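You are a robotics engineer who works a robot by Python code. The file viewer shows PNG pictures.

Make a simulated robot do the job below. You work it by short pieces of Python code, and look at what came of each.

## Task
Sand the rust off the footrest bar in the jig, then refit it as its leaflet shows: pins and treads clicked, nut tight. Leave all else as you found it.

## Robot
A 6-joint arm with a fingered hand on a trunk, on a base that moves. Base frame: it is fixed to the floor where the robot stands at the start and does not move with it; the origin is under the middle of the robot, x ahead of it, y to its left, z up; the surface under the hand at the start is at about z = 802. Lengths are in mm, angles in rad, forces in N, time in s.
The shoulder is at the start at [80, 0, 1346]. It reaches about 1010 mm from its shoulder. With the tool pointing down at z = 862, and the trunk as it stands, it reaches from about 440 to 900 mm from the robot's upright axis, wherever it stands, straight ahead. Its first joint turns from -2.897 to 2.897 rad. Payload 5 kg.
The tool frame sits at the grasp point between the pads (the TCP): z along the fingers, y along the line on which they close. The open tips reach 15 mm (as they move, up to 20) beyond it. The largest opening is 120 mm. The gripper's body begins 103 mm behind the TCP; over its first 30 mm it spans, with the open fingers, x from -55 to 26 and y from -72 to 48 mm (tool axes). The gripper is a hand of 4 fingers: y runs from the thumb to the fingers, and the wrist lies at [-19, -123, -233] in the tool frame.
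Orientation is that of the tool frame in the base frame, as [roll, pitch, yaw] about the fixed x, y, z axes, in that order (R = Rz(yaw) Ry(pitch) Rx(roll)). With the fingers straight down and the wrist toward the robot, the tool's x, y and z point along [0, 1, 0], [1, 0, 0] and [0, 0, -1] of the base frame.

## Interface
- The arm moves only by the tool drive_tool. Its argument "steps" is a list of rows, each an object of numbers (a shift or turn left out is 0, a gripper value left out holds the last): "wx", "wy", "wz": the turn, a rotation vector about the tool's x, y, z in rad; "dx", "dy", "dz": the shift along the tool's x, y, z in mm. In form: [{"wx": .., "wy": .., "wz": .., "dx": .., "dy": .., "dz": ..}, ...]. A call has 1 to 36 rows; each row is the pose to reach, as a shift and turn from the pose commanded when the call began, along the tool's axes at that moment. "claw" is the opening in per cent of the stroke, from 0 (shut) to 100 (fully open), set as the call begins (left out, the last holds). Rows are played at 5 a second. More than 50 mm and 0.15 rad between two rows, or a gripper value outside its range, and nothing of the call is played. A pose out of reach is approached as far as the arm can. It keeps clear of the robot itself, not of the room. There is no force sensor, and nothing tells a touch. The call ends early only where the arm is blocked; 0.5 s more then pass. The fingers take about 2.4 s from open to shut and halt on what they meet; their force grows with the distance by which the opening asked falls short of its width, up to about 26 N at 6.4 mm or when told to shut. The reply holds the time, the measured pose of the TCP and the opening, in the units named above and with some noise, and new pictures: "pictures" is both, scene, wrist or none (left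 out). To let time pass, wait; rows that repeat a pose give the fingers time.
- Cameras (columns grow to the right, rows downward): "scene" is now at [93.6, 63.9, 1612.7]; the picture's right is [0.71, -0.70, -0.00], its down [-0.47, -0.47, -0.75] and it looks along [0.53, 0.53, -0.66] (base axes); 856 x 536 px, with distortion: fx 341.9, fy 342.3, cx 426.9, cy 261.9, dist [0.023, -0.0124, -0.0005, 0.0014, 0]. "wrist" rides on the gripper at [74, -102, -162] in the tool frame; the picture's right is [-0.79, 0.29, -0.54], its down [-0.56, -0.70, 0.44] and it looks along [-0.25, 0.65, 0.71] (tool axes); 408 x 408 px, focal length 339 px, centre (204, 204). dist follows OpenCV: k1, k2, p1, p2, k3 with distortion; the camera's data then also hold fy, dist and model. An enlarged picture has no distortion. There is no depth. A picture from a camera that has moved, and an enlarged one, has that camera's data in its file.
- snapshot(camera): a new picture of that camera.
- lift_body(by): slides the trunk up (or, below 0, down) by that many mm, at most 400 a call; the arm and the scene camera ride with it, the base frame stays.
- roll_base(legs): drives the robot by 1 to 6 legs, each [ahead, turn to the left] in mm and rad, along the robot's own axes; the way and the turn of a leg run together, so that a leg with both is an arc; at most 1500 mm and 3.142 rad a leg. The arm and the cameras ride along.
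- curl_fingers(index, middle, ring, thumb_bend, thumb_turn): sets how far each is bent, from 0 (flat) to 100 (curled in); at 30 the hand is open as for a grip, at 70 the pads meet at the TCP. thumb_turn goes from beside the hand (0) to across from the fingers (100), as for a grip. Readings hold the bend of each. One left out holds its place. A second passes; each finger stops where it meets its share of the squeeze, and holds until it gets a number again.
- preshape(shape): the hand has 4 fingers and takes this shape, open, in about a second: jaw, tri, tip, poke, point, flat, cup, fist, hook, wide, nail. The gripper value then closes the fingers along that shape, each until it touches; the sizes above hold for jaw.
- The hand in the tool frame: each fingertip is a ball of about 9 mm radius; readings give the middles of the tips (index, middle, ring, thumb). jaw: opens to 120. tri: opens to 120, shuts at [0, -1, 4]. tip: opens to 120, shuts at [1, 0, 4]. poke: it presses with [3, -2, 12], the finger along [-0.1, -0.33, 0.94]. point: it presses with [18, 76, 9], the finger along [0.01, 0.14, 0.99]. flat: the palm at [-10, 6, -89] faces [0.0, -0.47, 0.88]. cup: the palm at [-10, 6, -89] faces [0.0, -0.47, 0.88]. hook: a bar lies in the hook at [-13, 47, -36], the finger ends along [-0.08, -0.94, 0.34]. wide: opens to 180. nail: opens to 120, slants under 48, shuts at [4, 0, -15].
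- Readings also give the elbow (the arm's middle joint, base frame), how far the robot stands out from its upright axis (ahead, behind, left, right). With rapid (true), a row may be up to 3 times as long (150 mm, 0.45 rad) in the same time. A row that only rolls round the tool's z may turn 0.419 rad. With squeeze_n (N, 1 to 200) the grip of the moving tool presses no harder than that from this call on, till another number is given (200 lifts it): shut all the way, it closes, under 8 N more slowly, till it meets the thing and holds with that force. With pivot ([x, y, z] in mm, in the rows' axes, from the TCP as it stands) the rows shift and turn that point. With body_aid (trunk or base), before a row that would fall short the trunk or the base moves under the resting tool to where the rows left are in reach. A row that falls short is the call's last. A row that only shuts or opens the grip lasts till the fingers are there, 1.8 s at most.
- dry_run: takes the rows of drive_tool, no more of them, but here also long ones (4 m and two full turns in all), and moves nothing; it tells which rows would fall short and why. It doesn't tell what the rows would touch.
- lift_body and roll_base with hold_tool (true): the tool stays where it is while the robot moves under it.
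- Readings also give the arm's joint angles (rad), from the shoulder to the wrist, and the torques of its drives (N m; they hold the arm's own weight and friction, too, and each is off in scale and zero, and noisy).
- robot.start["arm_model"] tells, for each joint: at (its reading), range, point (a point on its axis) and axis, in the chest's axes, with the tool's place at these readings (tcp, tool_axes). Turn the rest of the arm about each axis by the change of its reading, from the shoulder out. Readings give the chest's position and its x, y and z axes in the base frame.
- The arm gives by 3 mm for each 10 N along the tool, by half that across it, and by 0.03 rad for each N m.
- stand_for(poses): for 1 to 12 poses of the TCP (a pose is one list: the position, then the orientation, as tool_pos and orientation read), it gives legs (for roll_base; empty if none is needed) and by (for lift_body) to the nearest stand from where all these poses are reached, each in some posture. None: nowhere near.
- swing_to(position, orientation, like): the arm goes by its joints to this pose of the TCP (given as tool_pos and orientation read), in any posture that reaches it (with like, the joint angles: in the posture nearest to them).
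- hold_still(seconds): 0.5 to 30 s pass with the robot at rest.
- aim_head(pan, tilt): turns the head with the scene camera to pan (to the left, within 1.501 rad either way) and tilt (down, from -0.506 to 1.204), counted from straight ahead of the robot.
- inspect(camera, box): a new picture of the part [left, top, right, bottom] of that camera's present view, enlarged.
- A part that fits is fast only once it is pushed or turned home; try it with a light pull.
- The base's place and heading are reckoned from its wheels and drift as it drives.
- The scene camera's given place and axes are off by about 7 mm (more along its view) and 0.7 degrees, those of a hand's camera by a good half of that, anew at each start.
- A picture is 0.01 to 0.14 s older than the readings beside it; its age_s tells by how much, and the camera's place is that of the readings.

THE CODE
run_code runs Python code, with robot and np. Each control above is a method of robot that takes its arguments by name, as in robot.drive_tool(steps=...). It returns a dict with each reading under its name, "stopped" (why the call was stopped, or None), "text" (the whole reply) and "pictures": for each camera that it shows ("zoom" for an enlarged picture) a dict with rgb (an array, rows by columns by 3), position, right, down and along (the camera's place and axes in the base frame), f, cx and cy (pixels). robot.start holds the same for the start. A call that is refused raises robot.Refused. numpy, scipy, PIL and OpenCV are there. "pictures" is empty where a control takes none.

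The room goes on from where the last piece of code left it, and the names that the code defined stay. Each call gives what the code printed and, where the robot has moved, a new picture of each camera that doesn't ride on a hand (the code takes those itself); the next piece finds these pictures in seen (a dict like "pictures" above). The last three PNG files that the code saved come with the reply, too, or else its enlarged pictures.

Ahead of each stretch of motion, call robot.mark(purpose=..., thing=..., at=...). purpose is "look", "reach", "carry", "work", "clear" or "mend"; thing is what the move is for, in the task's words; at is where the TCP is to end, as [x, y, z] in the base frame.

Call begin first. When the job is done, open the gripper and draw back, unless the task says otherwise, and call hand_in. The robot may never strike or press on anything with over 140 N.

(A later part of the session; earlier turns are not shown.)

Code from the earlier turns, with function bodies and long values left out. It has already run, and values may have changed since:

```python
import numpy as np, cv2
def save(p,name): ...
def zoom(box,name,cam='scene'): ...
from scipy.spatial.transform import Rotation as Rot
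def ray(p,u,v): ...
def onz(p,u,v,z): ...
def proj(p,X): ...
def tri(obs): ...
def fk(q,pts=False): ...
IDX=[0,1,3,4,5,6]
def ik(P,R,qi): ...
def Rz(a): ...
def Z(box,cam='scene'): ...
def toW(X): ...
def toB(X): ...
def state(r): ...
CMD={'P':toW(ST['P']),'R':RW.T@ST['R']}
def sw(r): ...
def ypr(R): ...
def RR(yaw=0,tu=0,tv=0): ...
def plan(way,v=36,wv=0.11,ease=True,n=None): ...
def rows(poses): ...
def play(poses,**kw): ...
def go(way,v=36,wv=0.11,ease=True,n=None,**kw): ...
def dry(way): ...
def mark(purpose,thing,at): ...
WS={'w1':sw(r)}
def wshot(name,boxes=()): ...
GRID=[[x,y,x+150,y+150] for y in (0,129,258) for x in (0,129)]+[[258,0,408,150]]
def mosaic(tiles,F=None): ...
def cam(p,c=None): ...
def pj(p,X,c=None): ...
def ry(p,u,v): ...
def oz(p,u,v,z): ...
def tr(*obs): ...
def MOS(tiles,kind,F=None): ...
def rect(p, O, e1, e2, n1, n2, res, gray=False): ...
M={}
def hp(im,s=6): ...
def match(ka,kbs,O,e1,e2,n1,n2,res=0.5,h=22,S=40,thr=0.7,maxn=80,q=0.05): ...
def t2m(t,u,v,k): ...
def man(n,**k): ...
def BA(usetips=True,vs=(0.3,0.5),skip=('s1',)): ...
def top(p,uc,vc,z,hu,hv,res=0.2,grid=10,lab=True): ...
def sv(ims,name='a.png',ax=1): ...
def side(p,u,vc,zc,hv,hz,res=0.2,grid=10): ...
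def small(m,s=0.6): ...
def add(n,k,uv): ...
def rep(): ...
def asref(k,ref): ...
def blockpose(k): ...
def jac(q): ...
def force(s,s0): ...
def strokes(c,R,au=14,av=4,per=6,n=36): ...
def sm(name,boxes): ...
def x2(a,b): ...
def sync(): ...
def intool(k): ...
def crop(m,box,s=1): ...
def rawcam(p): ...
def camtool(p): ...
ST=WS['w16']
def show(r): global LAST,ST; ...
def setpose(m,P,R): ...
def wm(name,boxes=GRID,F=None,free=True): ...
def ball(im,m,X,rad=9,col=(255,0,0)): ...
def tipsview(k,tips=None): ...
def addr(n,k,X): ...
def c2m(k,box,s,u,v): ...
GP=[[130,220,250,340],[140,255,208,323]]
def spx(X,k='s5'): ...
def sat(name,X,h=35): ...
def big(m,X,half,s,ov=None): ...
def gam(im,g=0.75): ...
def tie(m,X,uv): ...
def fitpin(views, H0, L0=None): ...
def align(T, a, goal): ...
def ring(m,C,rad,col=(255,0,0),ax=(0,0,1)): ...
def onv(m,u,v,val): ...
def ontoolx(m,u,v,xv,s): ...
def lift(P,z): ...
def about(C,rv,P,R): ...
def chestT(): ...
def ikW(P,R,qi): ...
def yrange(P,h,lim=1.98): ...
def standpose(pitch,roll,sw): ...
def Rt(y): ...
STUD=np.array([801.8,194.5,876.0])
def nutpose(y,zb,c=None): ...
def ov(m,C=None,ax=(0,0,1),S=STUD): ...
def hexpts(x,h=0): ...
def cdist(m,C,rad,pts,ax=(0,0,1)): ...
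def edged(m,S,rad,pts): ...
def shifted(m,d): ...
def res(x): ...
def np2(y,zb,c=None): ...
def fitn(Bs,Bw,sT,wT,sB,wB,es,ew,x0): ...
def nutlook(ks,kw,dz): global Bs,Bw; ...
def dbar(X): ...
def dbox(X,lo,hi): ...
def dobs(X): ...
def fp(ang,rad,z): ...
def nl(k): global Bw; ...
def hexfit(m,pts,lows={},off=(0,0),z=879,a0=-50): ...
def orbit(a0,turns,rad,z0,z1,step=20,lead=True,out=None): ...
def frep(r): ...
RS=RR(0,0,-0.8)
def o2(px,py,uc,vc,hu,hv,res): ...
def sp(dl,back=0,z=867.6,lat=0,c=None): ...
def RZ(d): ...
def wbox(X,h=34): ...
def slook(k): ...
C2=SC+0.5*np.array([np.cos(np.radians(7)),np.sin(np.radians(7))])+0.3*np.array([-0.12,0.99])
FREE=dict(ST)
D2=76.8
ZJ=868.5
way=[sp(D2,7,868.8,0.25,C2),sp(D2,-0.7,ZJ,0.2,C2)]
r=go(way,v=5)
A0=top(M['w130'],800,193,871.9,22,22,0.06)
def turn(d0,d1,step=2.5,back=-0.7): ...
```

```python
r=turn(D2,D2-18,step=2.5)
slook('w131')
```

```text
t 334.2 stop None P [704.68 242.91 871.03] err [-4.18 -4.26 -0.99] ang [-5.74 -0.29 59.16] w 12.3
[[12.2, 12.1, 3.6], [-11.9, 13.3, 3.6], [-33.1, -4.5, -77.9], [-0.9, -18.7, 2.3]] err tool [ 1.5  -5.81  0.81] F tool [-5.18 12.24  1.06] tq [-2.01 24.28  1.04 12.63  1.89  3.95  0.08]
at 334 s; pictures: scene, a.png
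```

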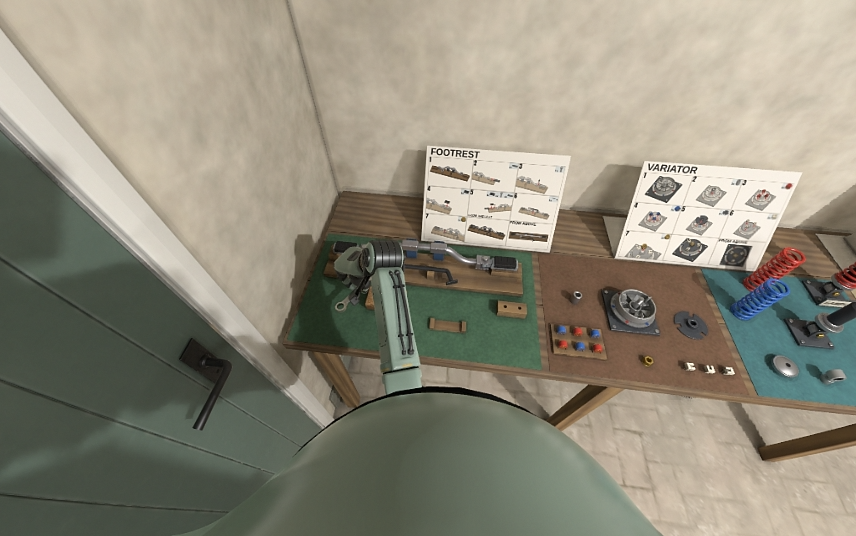

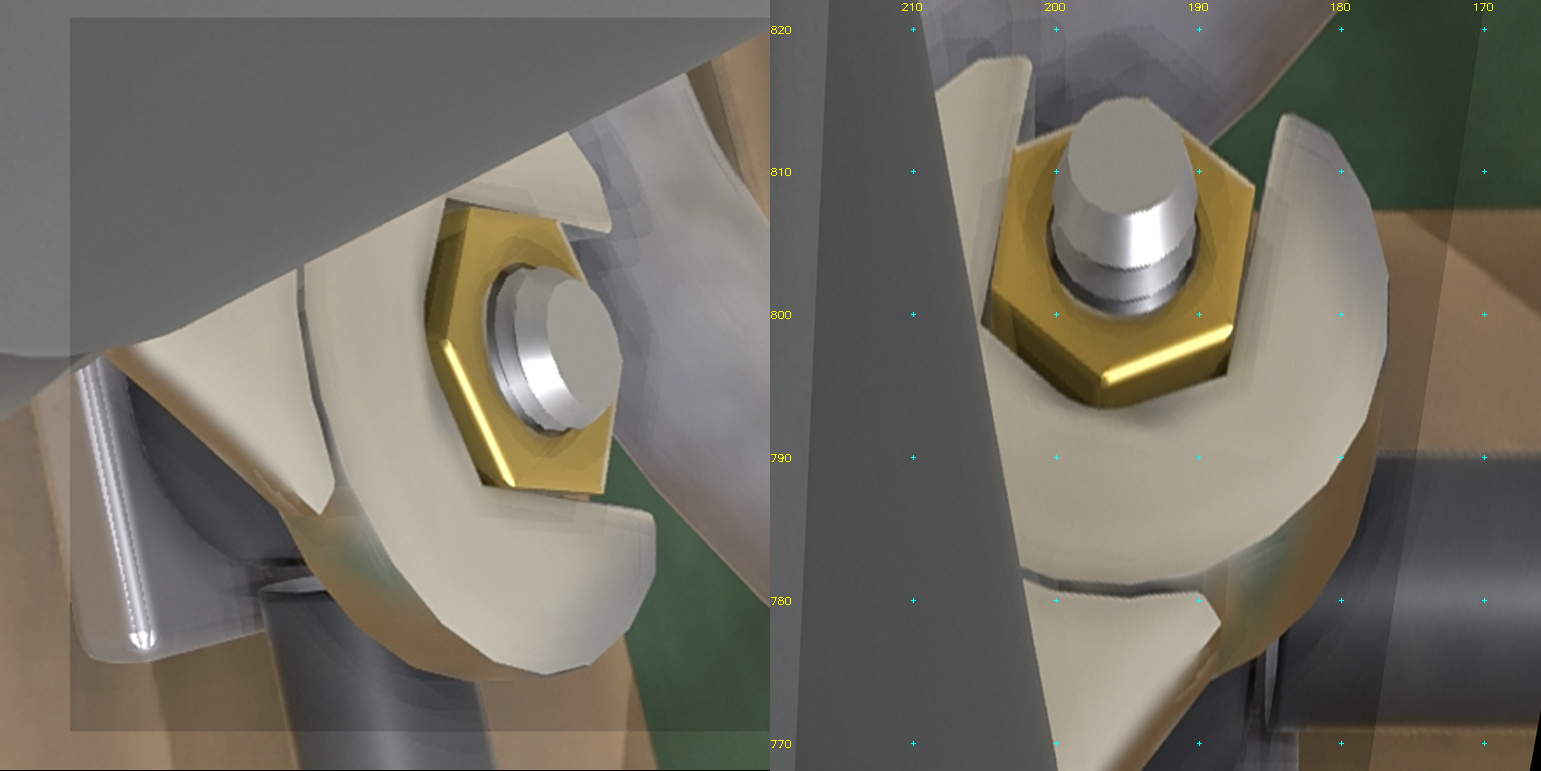

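```python
r=turn(D2-18,D2-28,step=2)
slook('w132')
```

```text
t 335.8 stop None P [714.11 256.53 870.99] err [-5.55 -5.9  -1.03] ang [-5.51 -0.3  48.97] w 11.8
[[11.5, 11.3, 2.8], [-11.0, 13.3, 3.1], [-33.1, -4.5, -77.9], [-1.6, -19.6, 2.5]] err tool [ 0.4  -8.1   0.95] F tool [-5.58 15.32  1.15] tq [-0.67 26.36  0.64 12.95  1.48  4.71  0.2 ]
at 336 s; pictures: scene, a.png
```

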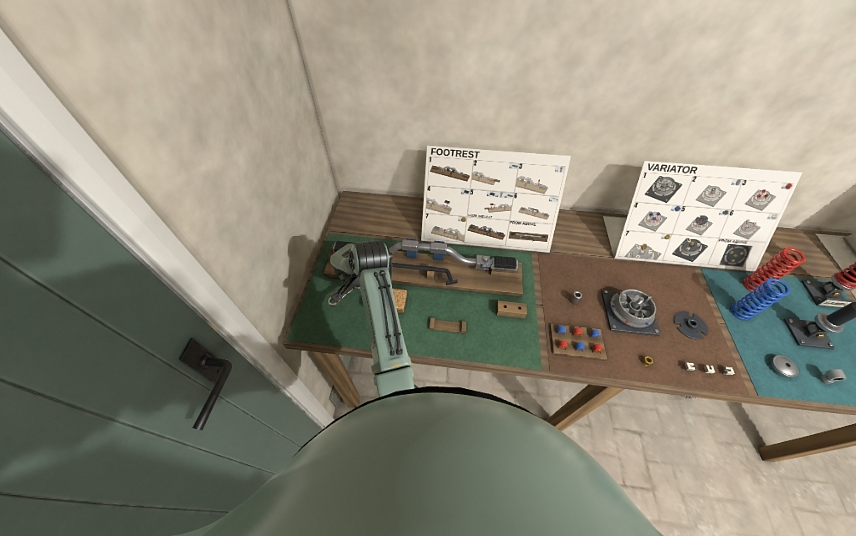

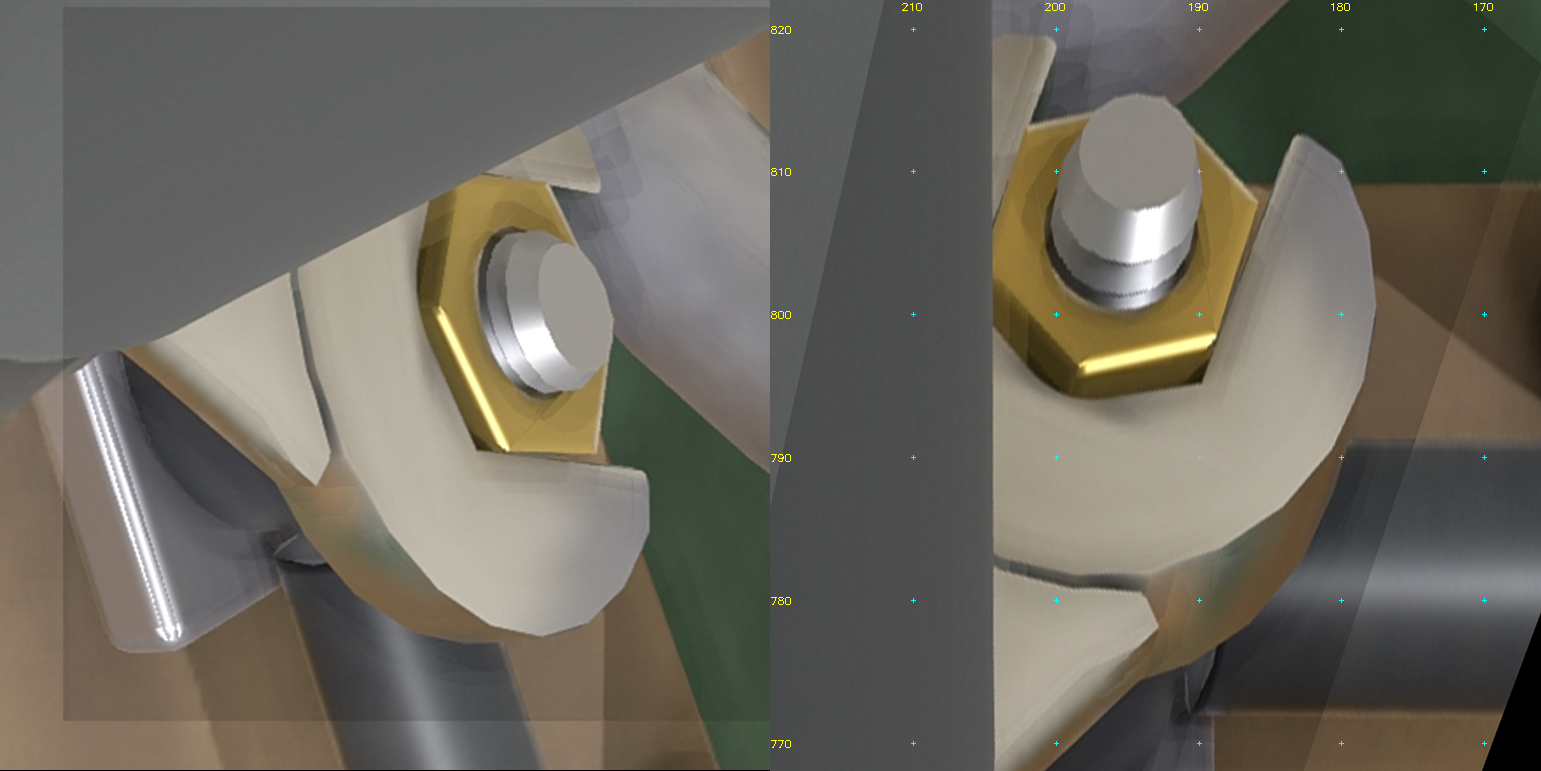

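```python
r=turn(D2-28,D2-36,step=2)
slook('w133')
```

```text
t 336.9 stop None P [723.88 268.57 870.52] err [-6.21 -4.57 -1.5 ] ang [-5.59 -0.16 41.12] w 12.0
[[11.3, 11.0, 2.6], [-11.0, 13.3, 3.1], [-33.1, -4.5, -77.9], [-1.6, -19.6, 2.5]] err tool [ 0.78 -7.69  1.41] F tool [-4.81 17.91  1.88] tq [-1.12 28.28  0.81 12.81  0.74  5.03  0.26]
at 337 s; pictures: scene, a.png
```

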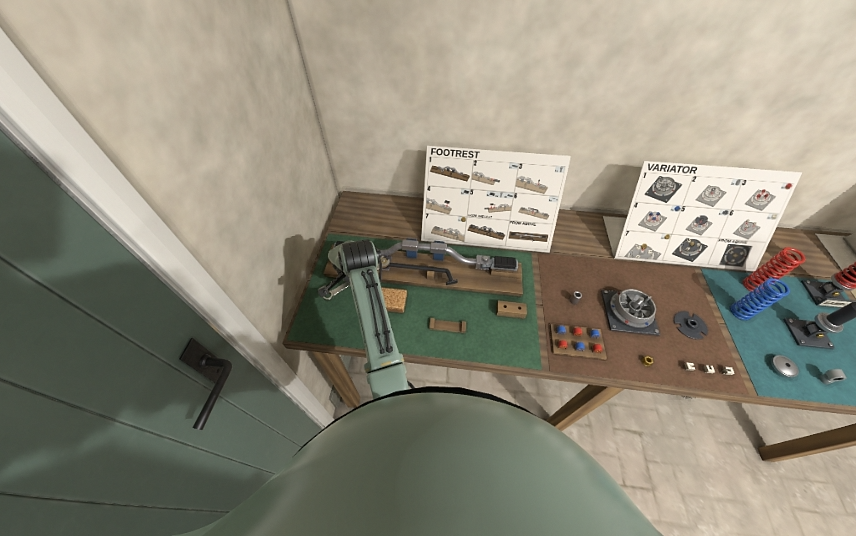

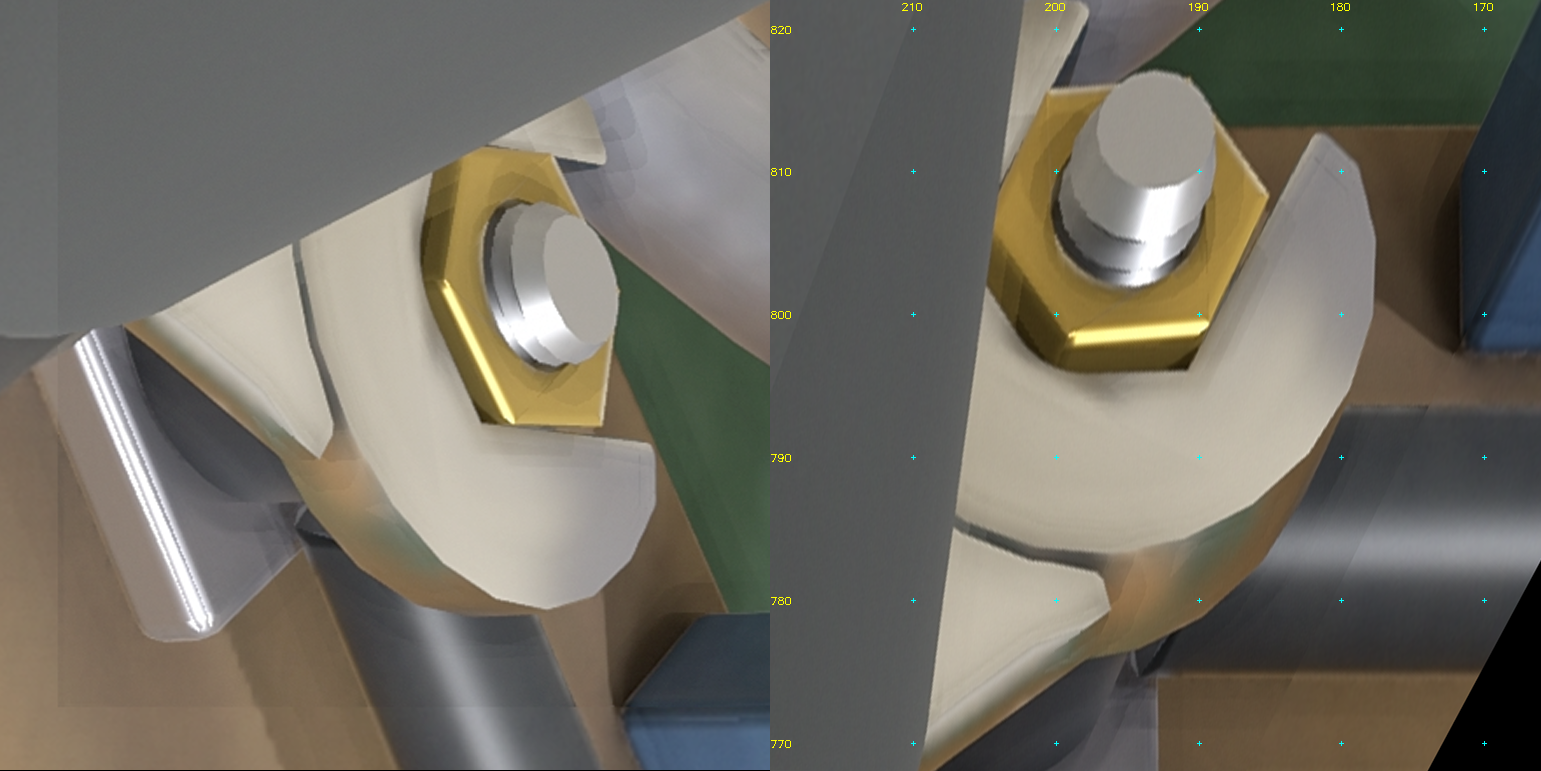

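```python
AM=robot.start['arm_model']
def links(q):
    T=np.eye(4);out=[]
    for i in IDX:
        a=np.array(AM['axis'][i]);a/=np.linalg.norm(a);p=np.array(AM['point'][i])/1000
        aw=T[:3,:3]@a;pw=T[:3,:3]@p+T[:3,3]
        D=np.eye(4);D[:3,:3]=Rot.from_rotvec(a*(q[i]-AM['at'][i])).as_matrix();D[:3,3]=p-D[:3,:3]@p
        T=T@D;out.append((aw,pw,T[:3,:3].copy()))
    tcp=T[:3,:3]@(np.array(AM['tcp'])/1000)+T[:3,3];Rt_=T[:3,:3]@np.array(AM['tool_axes']).T
    return out,tcp,Rt_
def reg(q,j):
    L,_,_=links(q);a=L[j][0];g=np.array([0,0,9.81]);f=[1.0]
    for k in range(j,6):
        for e in np.eye(3): f.append(a@np.cross(L[k][2]@e,g))
    return f
keys=[k for k in WS if k.startswith('w') and k[1:].isdigit()]
loaded=['w%d'%i for i in list(range(121,127))+list(range(130,134))+list(range(96,98))+list(range(101,114))]
fr=[k for k in keys if k not in loaded]
GM={}
for j,i in enumerate(IDX):
    A=np.array([reg(WS[k]['q'],j) for k in fr]);b=np.array([WS[k]['tq'][i] for k in fr]);w=np.ones(len(b))
    for it in range(30):
        c=np.linalg.solve((A*w[:,None]).T@A+1e-4*np.eye(A.shape[1]),(A*w[:,None]).T@b);e=b-A@c;sc=1.5*np.median(abs(e));w=1/(1+(e/(2*sc))**2)
    GM[j]=(c,sc);print(i,round(sc,3))
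def load(s):
    L,tcp,Rt_=links(s['q']);d=np.array([s['tq'][i]-np.array(reg(s['q'],j))@GM[j][0] for j,i in enumerate(IDX)])
    J=np.array([np.cross(a,tcp-p) for a,p,_ in L]);w=1/np.array([GM[j][1] for j in range(6)])
    F=np.linalg.lstsq(J*w[:,None],d*w,rcond=None)[0];return d,Rt_.T@F,(J@Rt_[:,1])
for k in ['w118','w120','w121','w122','w123','w124','w125','w126','w127','w129','w130','w131','w132','w133']:
    d,F,Jy=load(WS[k]);print(k,d.round(2),'F',F.round(1),'arm for y',Jy.round(2))
```

```text
0 0.402
1 0.832
3 0.611
4 0.095
5 0.135
6 0.04
w118 [ 0.47 -0.43  0.41  0.06  0.15 -0.01] F [-0.4 -0.1 -0.7] arm for y [-0.44  0.18  0.06  0.21  0.11  0.02]
w120 [ 0.22  0.61  0.24 -0.02  0.07  0.01] F [-0.3 -0.4 -0.8] arm for y [-0.46  0.18  0.06  0.21  0.1   0.02]
w121 [ 0.99  2.95  0.69 -0.38  1.01 -0.19] F [-4.3  0.2 -0.1] arm for y [-0.47  0.18  0.06  0.21  0.1   0.02]
w122 [ 1.56  2.92  1.56 -0.72  1.22 -0.2 ] F [-5.3  0.9 -0.5] arm for y [-0.38  0.34  0.11  0.17  0.16  0.02]
w123 [ 1.51  2.91  1.63 -0.88  1.02 -0.12] F [-4.6  1.4 -1.1] arm for y [-0.25  0.47  0.15  0.12  0.2   0.02]
w124 [ 2.23  4.79  1.32 -0.88  1.15 -0.09] F [-4.   3.4 -2.4] arm for y [-0.05  0.55  0.18  0.02  0.23  0.02]
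w125 [ 2.32  4.5   2.12 -1.36  1.45  0.1 ] F [-3.7  6.4 -2.1] arm for y [ 0.09  0.55  0.19 -0.04  0.23  0.02]
w126 [ 2.76  5.55  1.87 -1.7   1.51  0.08] F [-3.5  7.5 -2.8] arm for y [ 0.2   0.52  0.19 -0.08  0.21  0.02]
w127 [-0.68  0.74  0.04 -0.01  0.   -0.  ] F [-0.   0.5  0.5] arm for y [-0.41  0.26  0.08  0.19  0.13  0.02]
w129 [ 0.17  0.81  0.22 -0.04  0.01  0.01] F [-0.1 -0.6 -0.9] arm for y [-0.43  0.24  0.07  0.2   0.12  0.02]
w130 [ 0.45  3.02  0.8  -0.41  0.74 -0.07] F [-3.1  0.1 -0.4] arm for y [-0.45  0.24  0.08  0.2   0.12  0.02]
w131 [-2.22  6.06  2.56  0.82  2.77  0.05] F [-3.9 11.6  0.2] arm for y [-0.32  0.42  0.13  0.15  0.18  0.02]
w132 [-0.88  7.94  2.76  0.66  3.38  0.17] F [-3.4 13.5 -1. ] arm for y [-0.22  0.49  0.15  0.1   0.21  0.02]
w133 [-1.33  9.32  2.53  0.13  3.61  0.23] F [-2.7 15.6  0.5] arm for y [-0.15  0.53  0.16  0.07  0.22  0.02]
at 337 s; pictures: none, as the robot has not moved
```

```python
r=turn(D2-36,D2-50,step=2.3)
slook('w134');print(load(ST)[1])
```

```text
t 338.5 stop None P [743.4  284.16 869.99] err [-8.16 -3.87 -2.02] ang [-5.51 -0.32 27.27] w 12.2
[[10.6, 8.9, 1.9], [-11.3, 10.6, 3.4], [-33.1, -4.5, -77.9], [-1.2, -20.8, 4.4]] err tool [ 0.48 -9.04  1.93] F tool [-5.92 22.65  1.41] tq [ 1.71 31.5   0.87 13.47 -1.05  5.89  0.26]
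[-3.85 19.67  0.52]
at 338 s; pictures: scene, a.png
```

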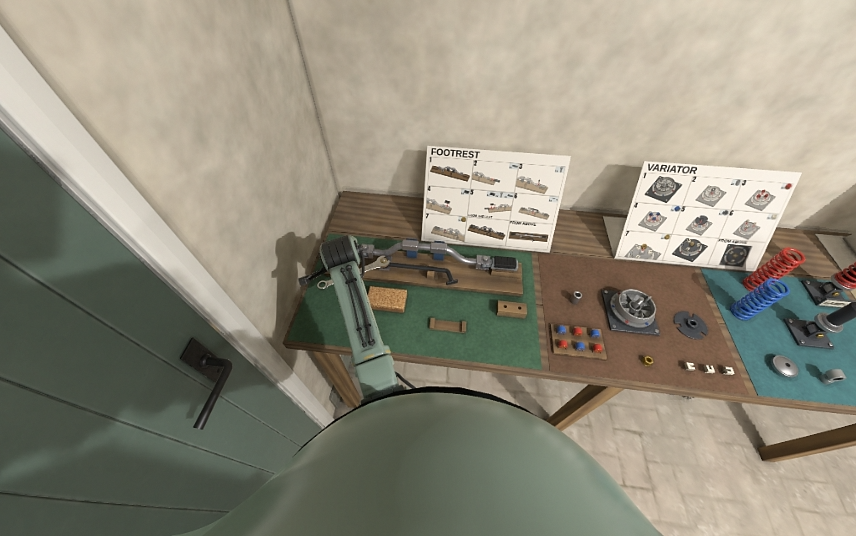

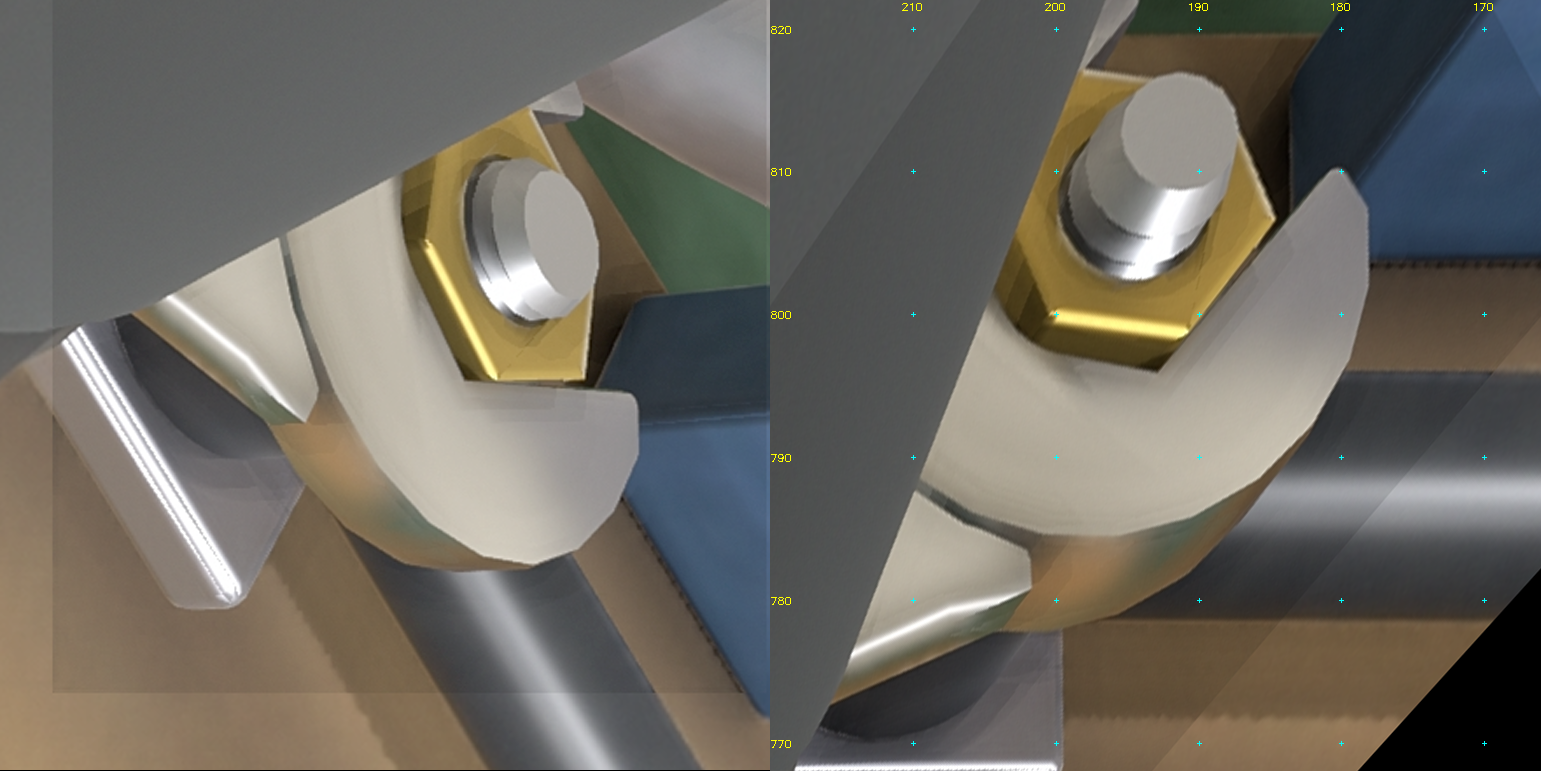

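```python
r=turn(D2-50,D2-61,step=2.2)
slook('w135');print(load(ST)[1])
sat('s80',STUD);sv(top(M['s80'],800,205,871.9,35,45,0.1),'b.png')
```

```text
t 339.9 stop None P [761.93 293.   870.51] err [-8.65 -2.81 -1.5 ] ang [-5.94 -0.13 16.25] w 12.2
[[9.8, 5.7, 0.8], [-10.9, 9.5, 2.2], [-33.1, -4.5, -77.9], [-2.8, -22.7, 3.5]] err tool [-0.12 -9.09  1.5 ] F tool [-4.17 25.9  -0.46] tq [ 3.48 33.48  0.71 14.32 -2.07  6.38  0.41]
[-1.96 23.36  0.16]
at 340 s; pictures: scene, a.png, b.png
```

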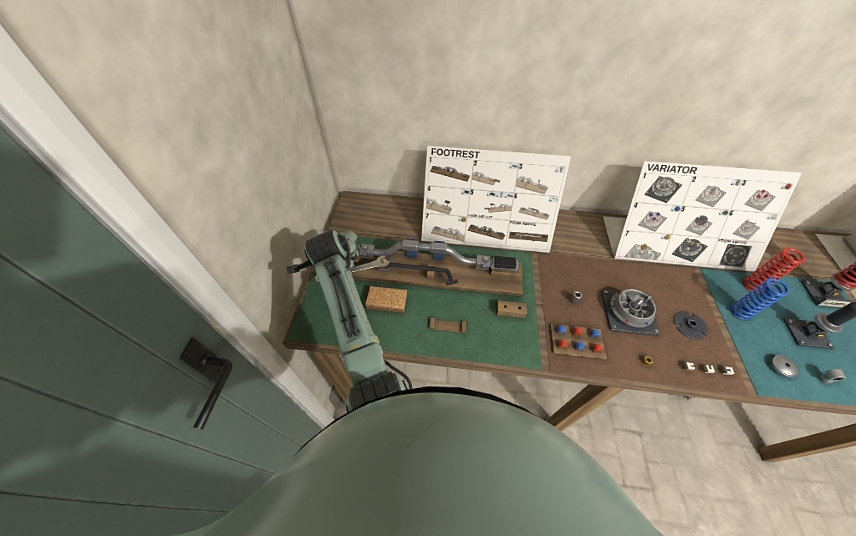

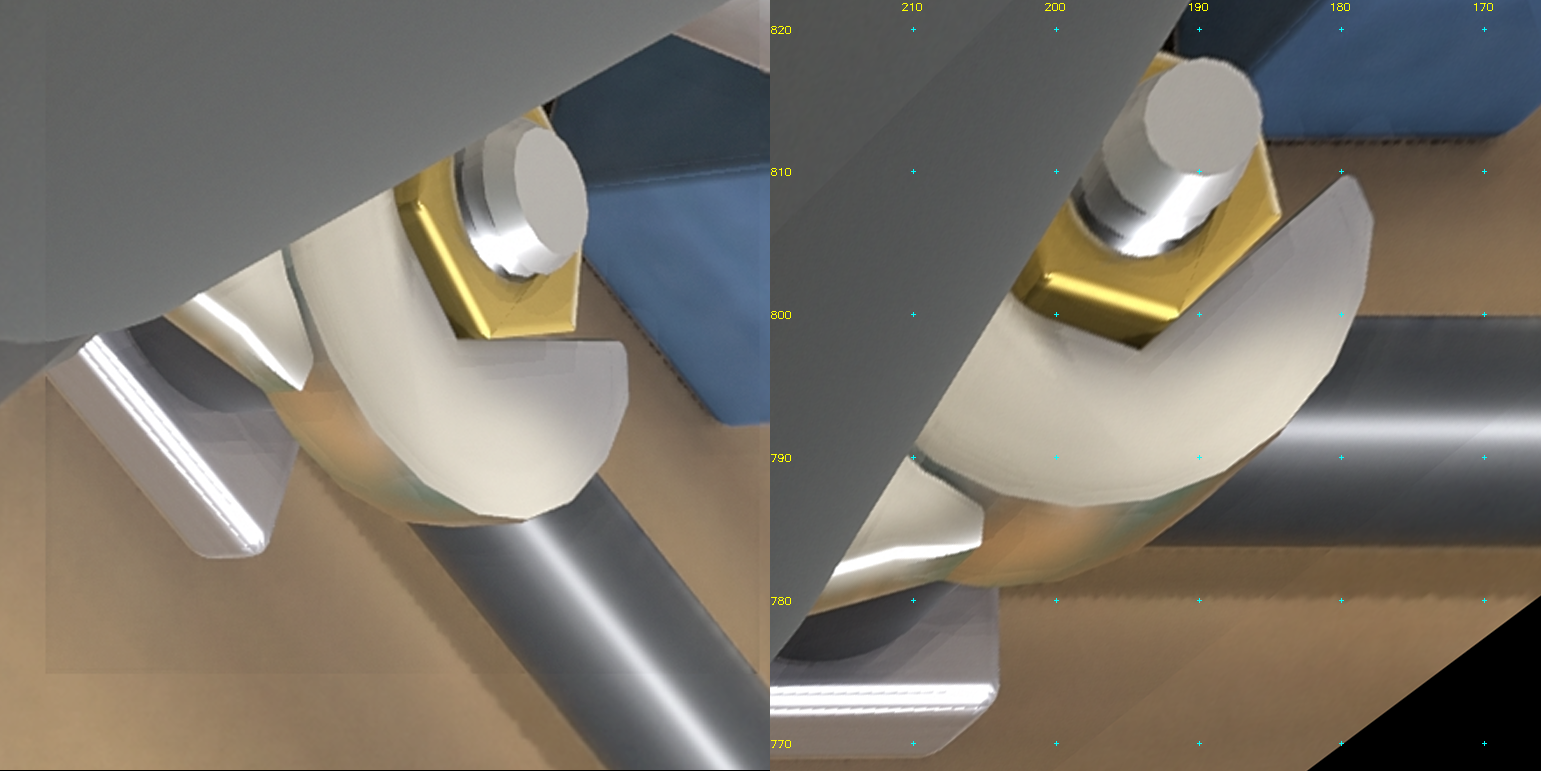

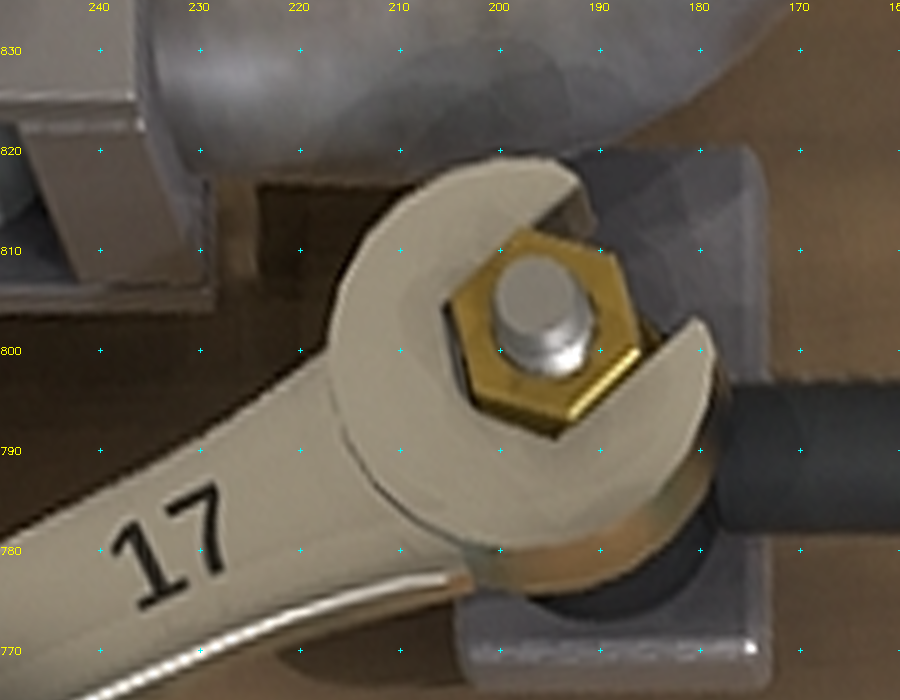

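```python
print(dry([sp(D2-72,-0.7,ZJ,0,C2)])[:25])
r=turn(D2-61,D2-72,step=2.2,back=-1.0)
wm('w136',GRID+GP);print(load(ST)[1])
sat('s81',STUD);sv([top(M['s81'],800,205,871.9,35,45,0.1),cv2.resize(robot.snapshot(camera='wrist')['pictures']['wrist']['rgb'],(700,700))],'b.png')
```

```text
every row is in reach
fin
t 341.4 stop None P [780.11 297.28 870.06] err [-10.73  -2.26  -1.96] ang [-5.79 -0.13  5.18] w 11.9
[[9.7, 4.7, 0.7], [-10.7, 8.4, 0.6], [-33.1, -4.5, -77.9], [-2.4, -24.7, 4.1]] err tool [ -1.08 -10.89   2.05] F tool [-2.7  27.18 -2.29] tq [ 5.65 35.13  1.01 14.13 -3.25  6.19  0.47]
[-0.43 24.97 -0.09]
at 341 s; pictures: scene, b.png
```

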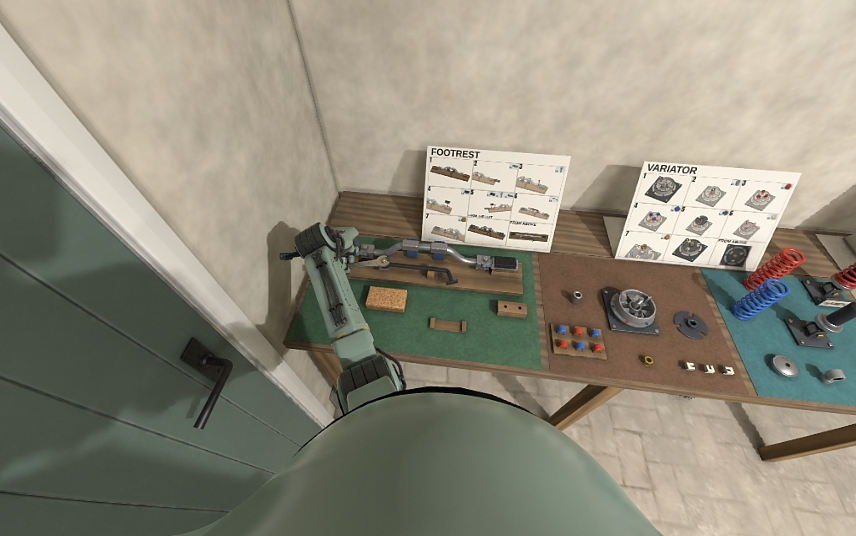

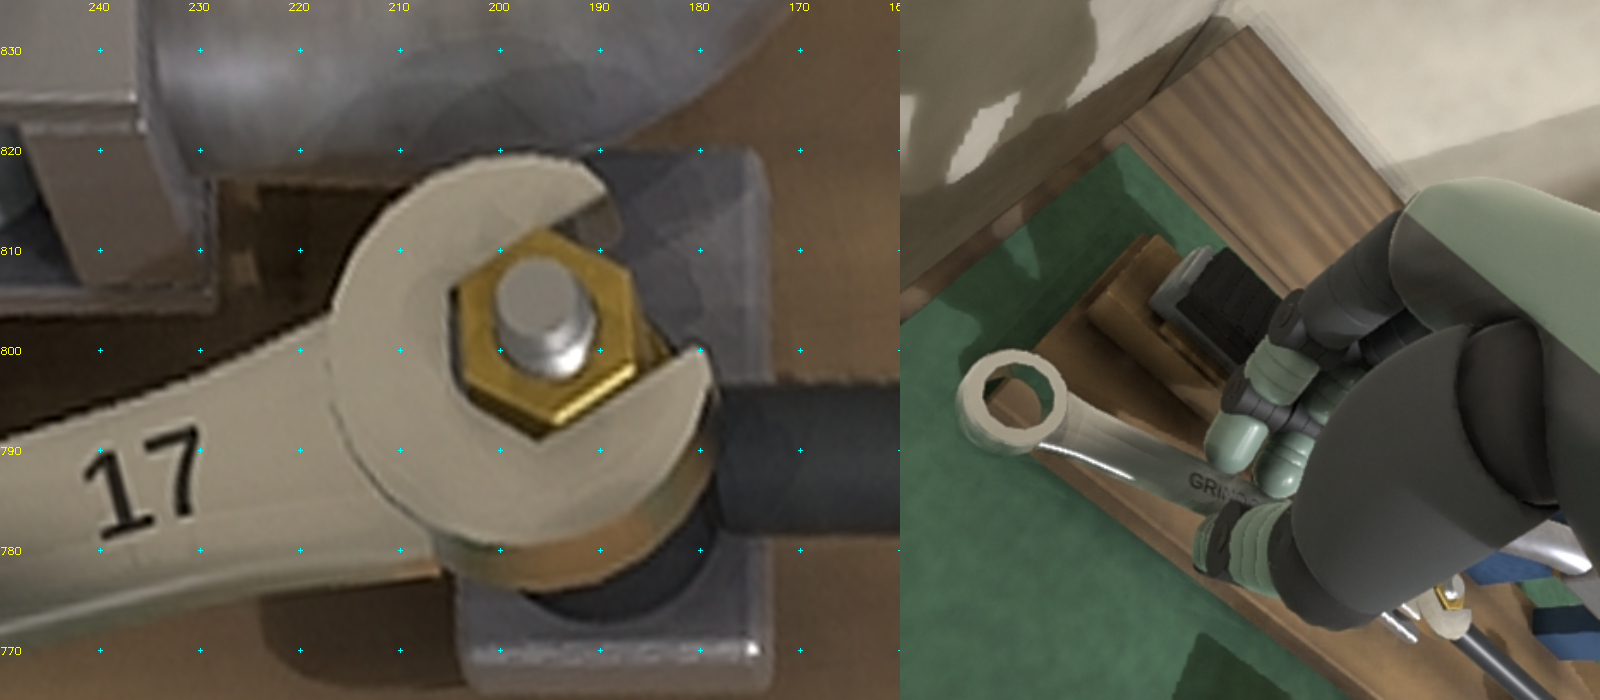

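```python
ps=[sp(d,-0.7,ZJ,0,C2) for d in (8,12,15.5,18)]
mark('carry','spanner',ps[-1][0])
r=play(ps);print(r['fingertips'],load(ST)[1])
wm('w137',GRID+GP+[wbox(STUD-[3,0,8])])
sat('s82',STUD);sv([top(M['s82'],800,205,871.9,35,45,0.1),top(intool('w137'),2.7,-107,-10.3,22,22,0.063)],'b.png')
sv(top(intool('w137'),0,40,0,25,60,0.08),'a.png')
```

```text
t 342.7 stop None P [765.73 293.84 872.34] err [-0.93 -0.71  0.33] ang [-5.61 -0.85 18.01] w 0.3
[[11.7, 9.8, 5.4], [-11.5, 8.1, 5.4], [-33.2, -8.2, -65.0], [-0.3, -9.6, 2.9]] [-0.82 -0.93 -1.84]
at 343 s; pictures: scene, b.png, a.png
```

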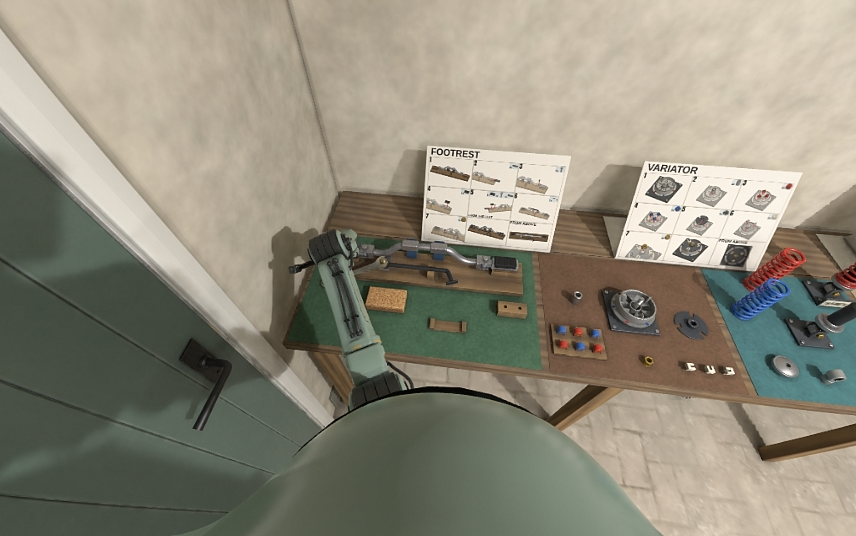

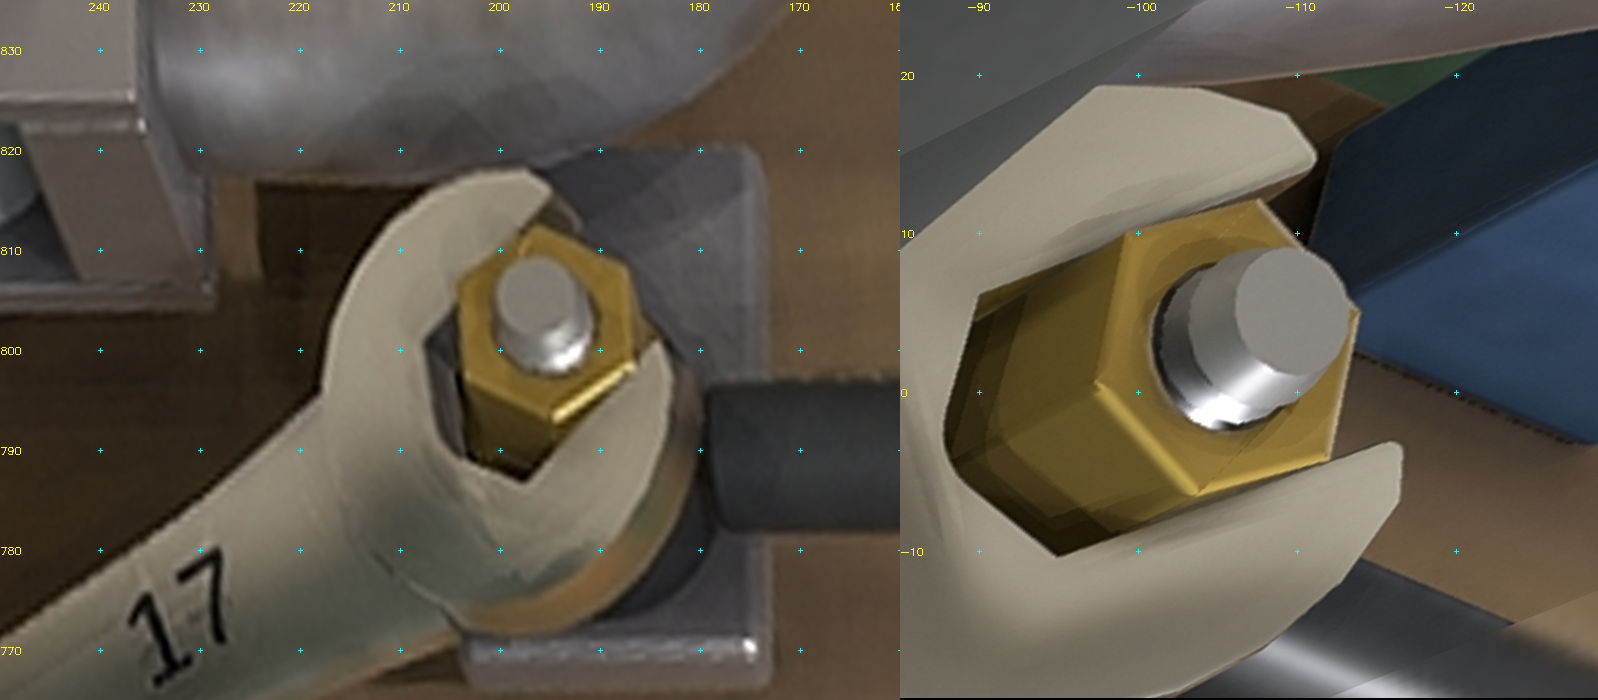

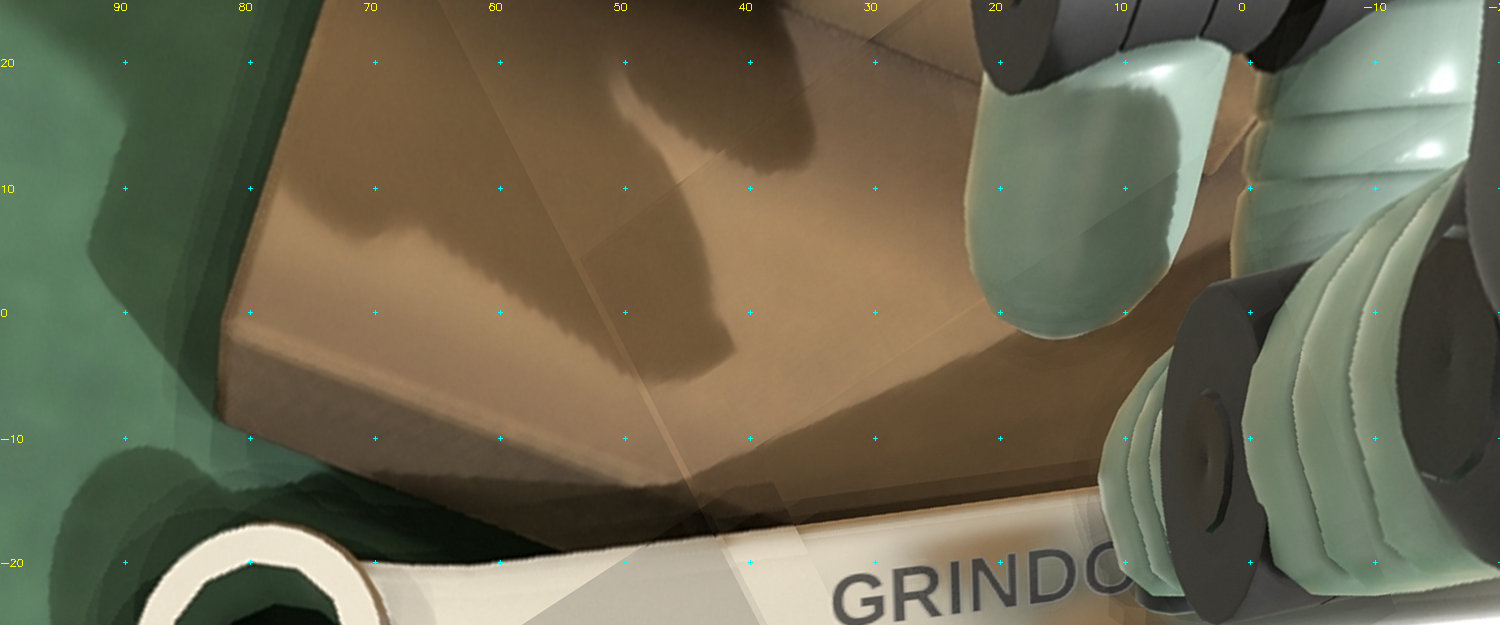

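```python
sv(cv2.resize(robot.snapshot(camera='wrist')['pictures']['wrist']['rgb'],(900,900),interpolation=cv2.INTER_CUBIC),'a.png')
sm('s83',[[285,225,427,314]]);sv(cv2.resize(gam(M['s83']['rgb'],0.7),None,fx=1.6,fy=1.6),'b.png')
print(cam(M['w137'])[0],M['s83']['rgb'].shape)
```

```text
[ 640.8   346.85 1023.37] (537, 856, 3)
at 343 s; pictures: a.png, b.png
```

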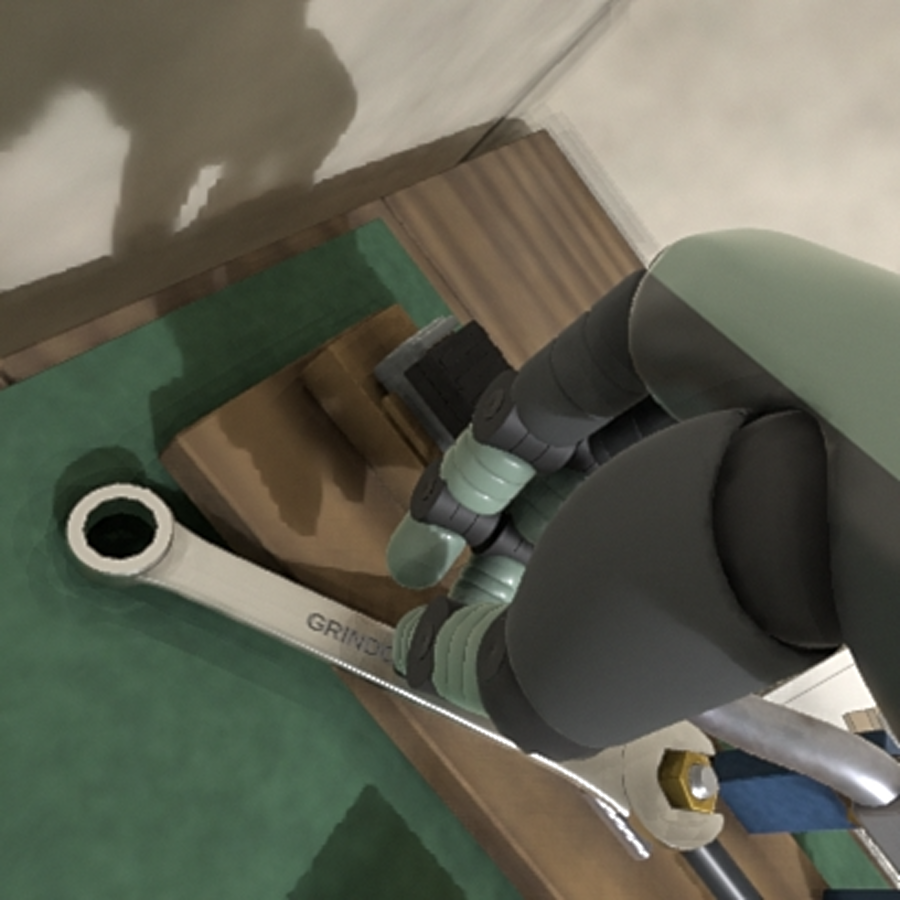

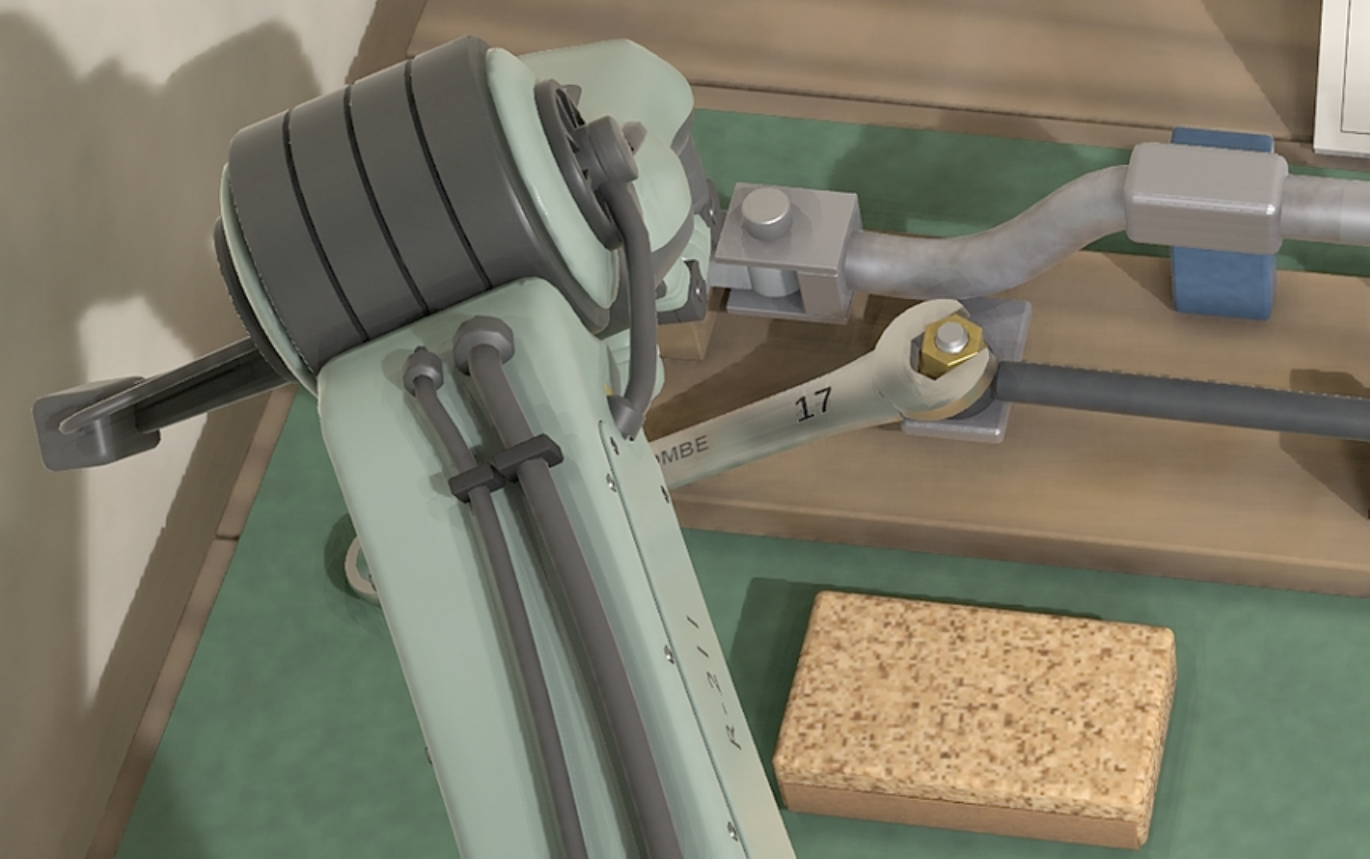

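```python
A=top(M['w137'],745,335,818,45,70,0.09);sv(A,'a.png')
B=top(M['s83'],765,290,840,60,110,0.14);sv(gam(B,0.7),'b.png')
```

```text
at 343 s; pictures: a.png, b.png
```

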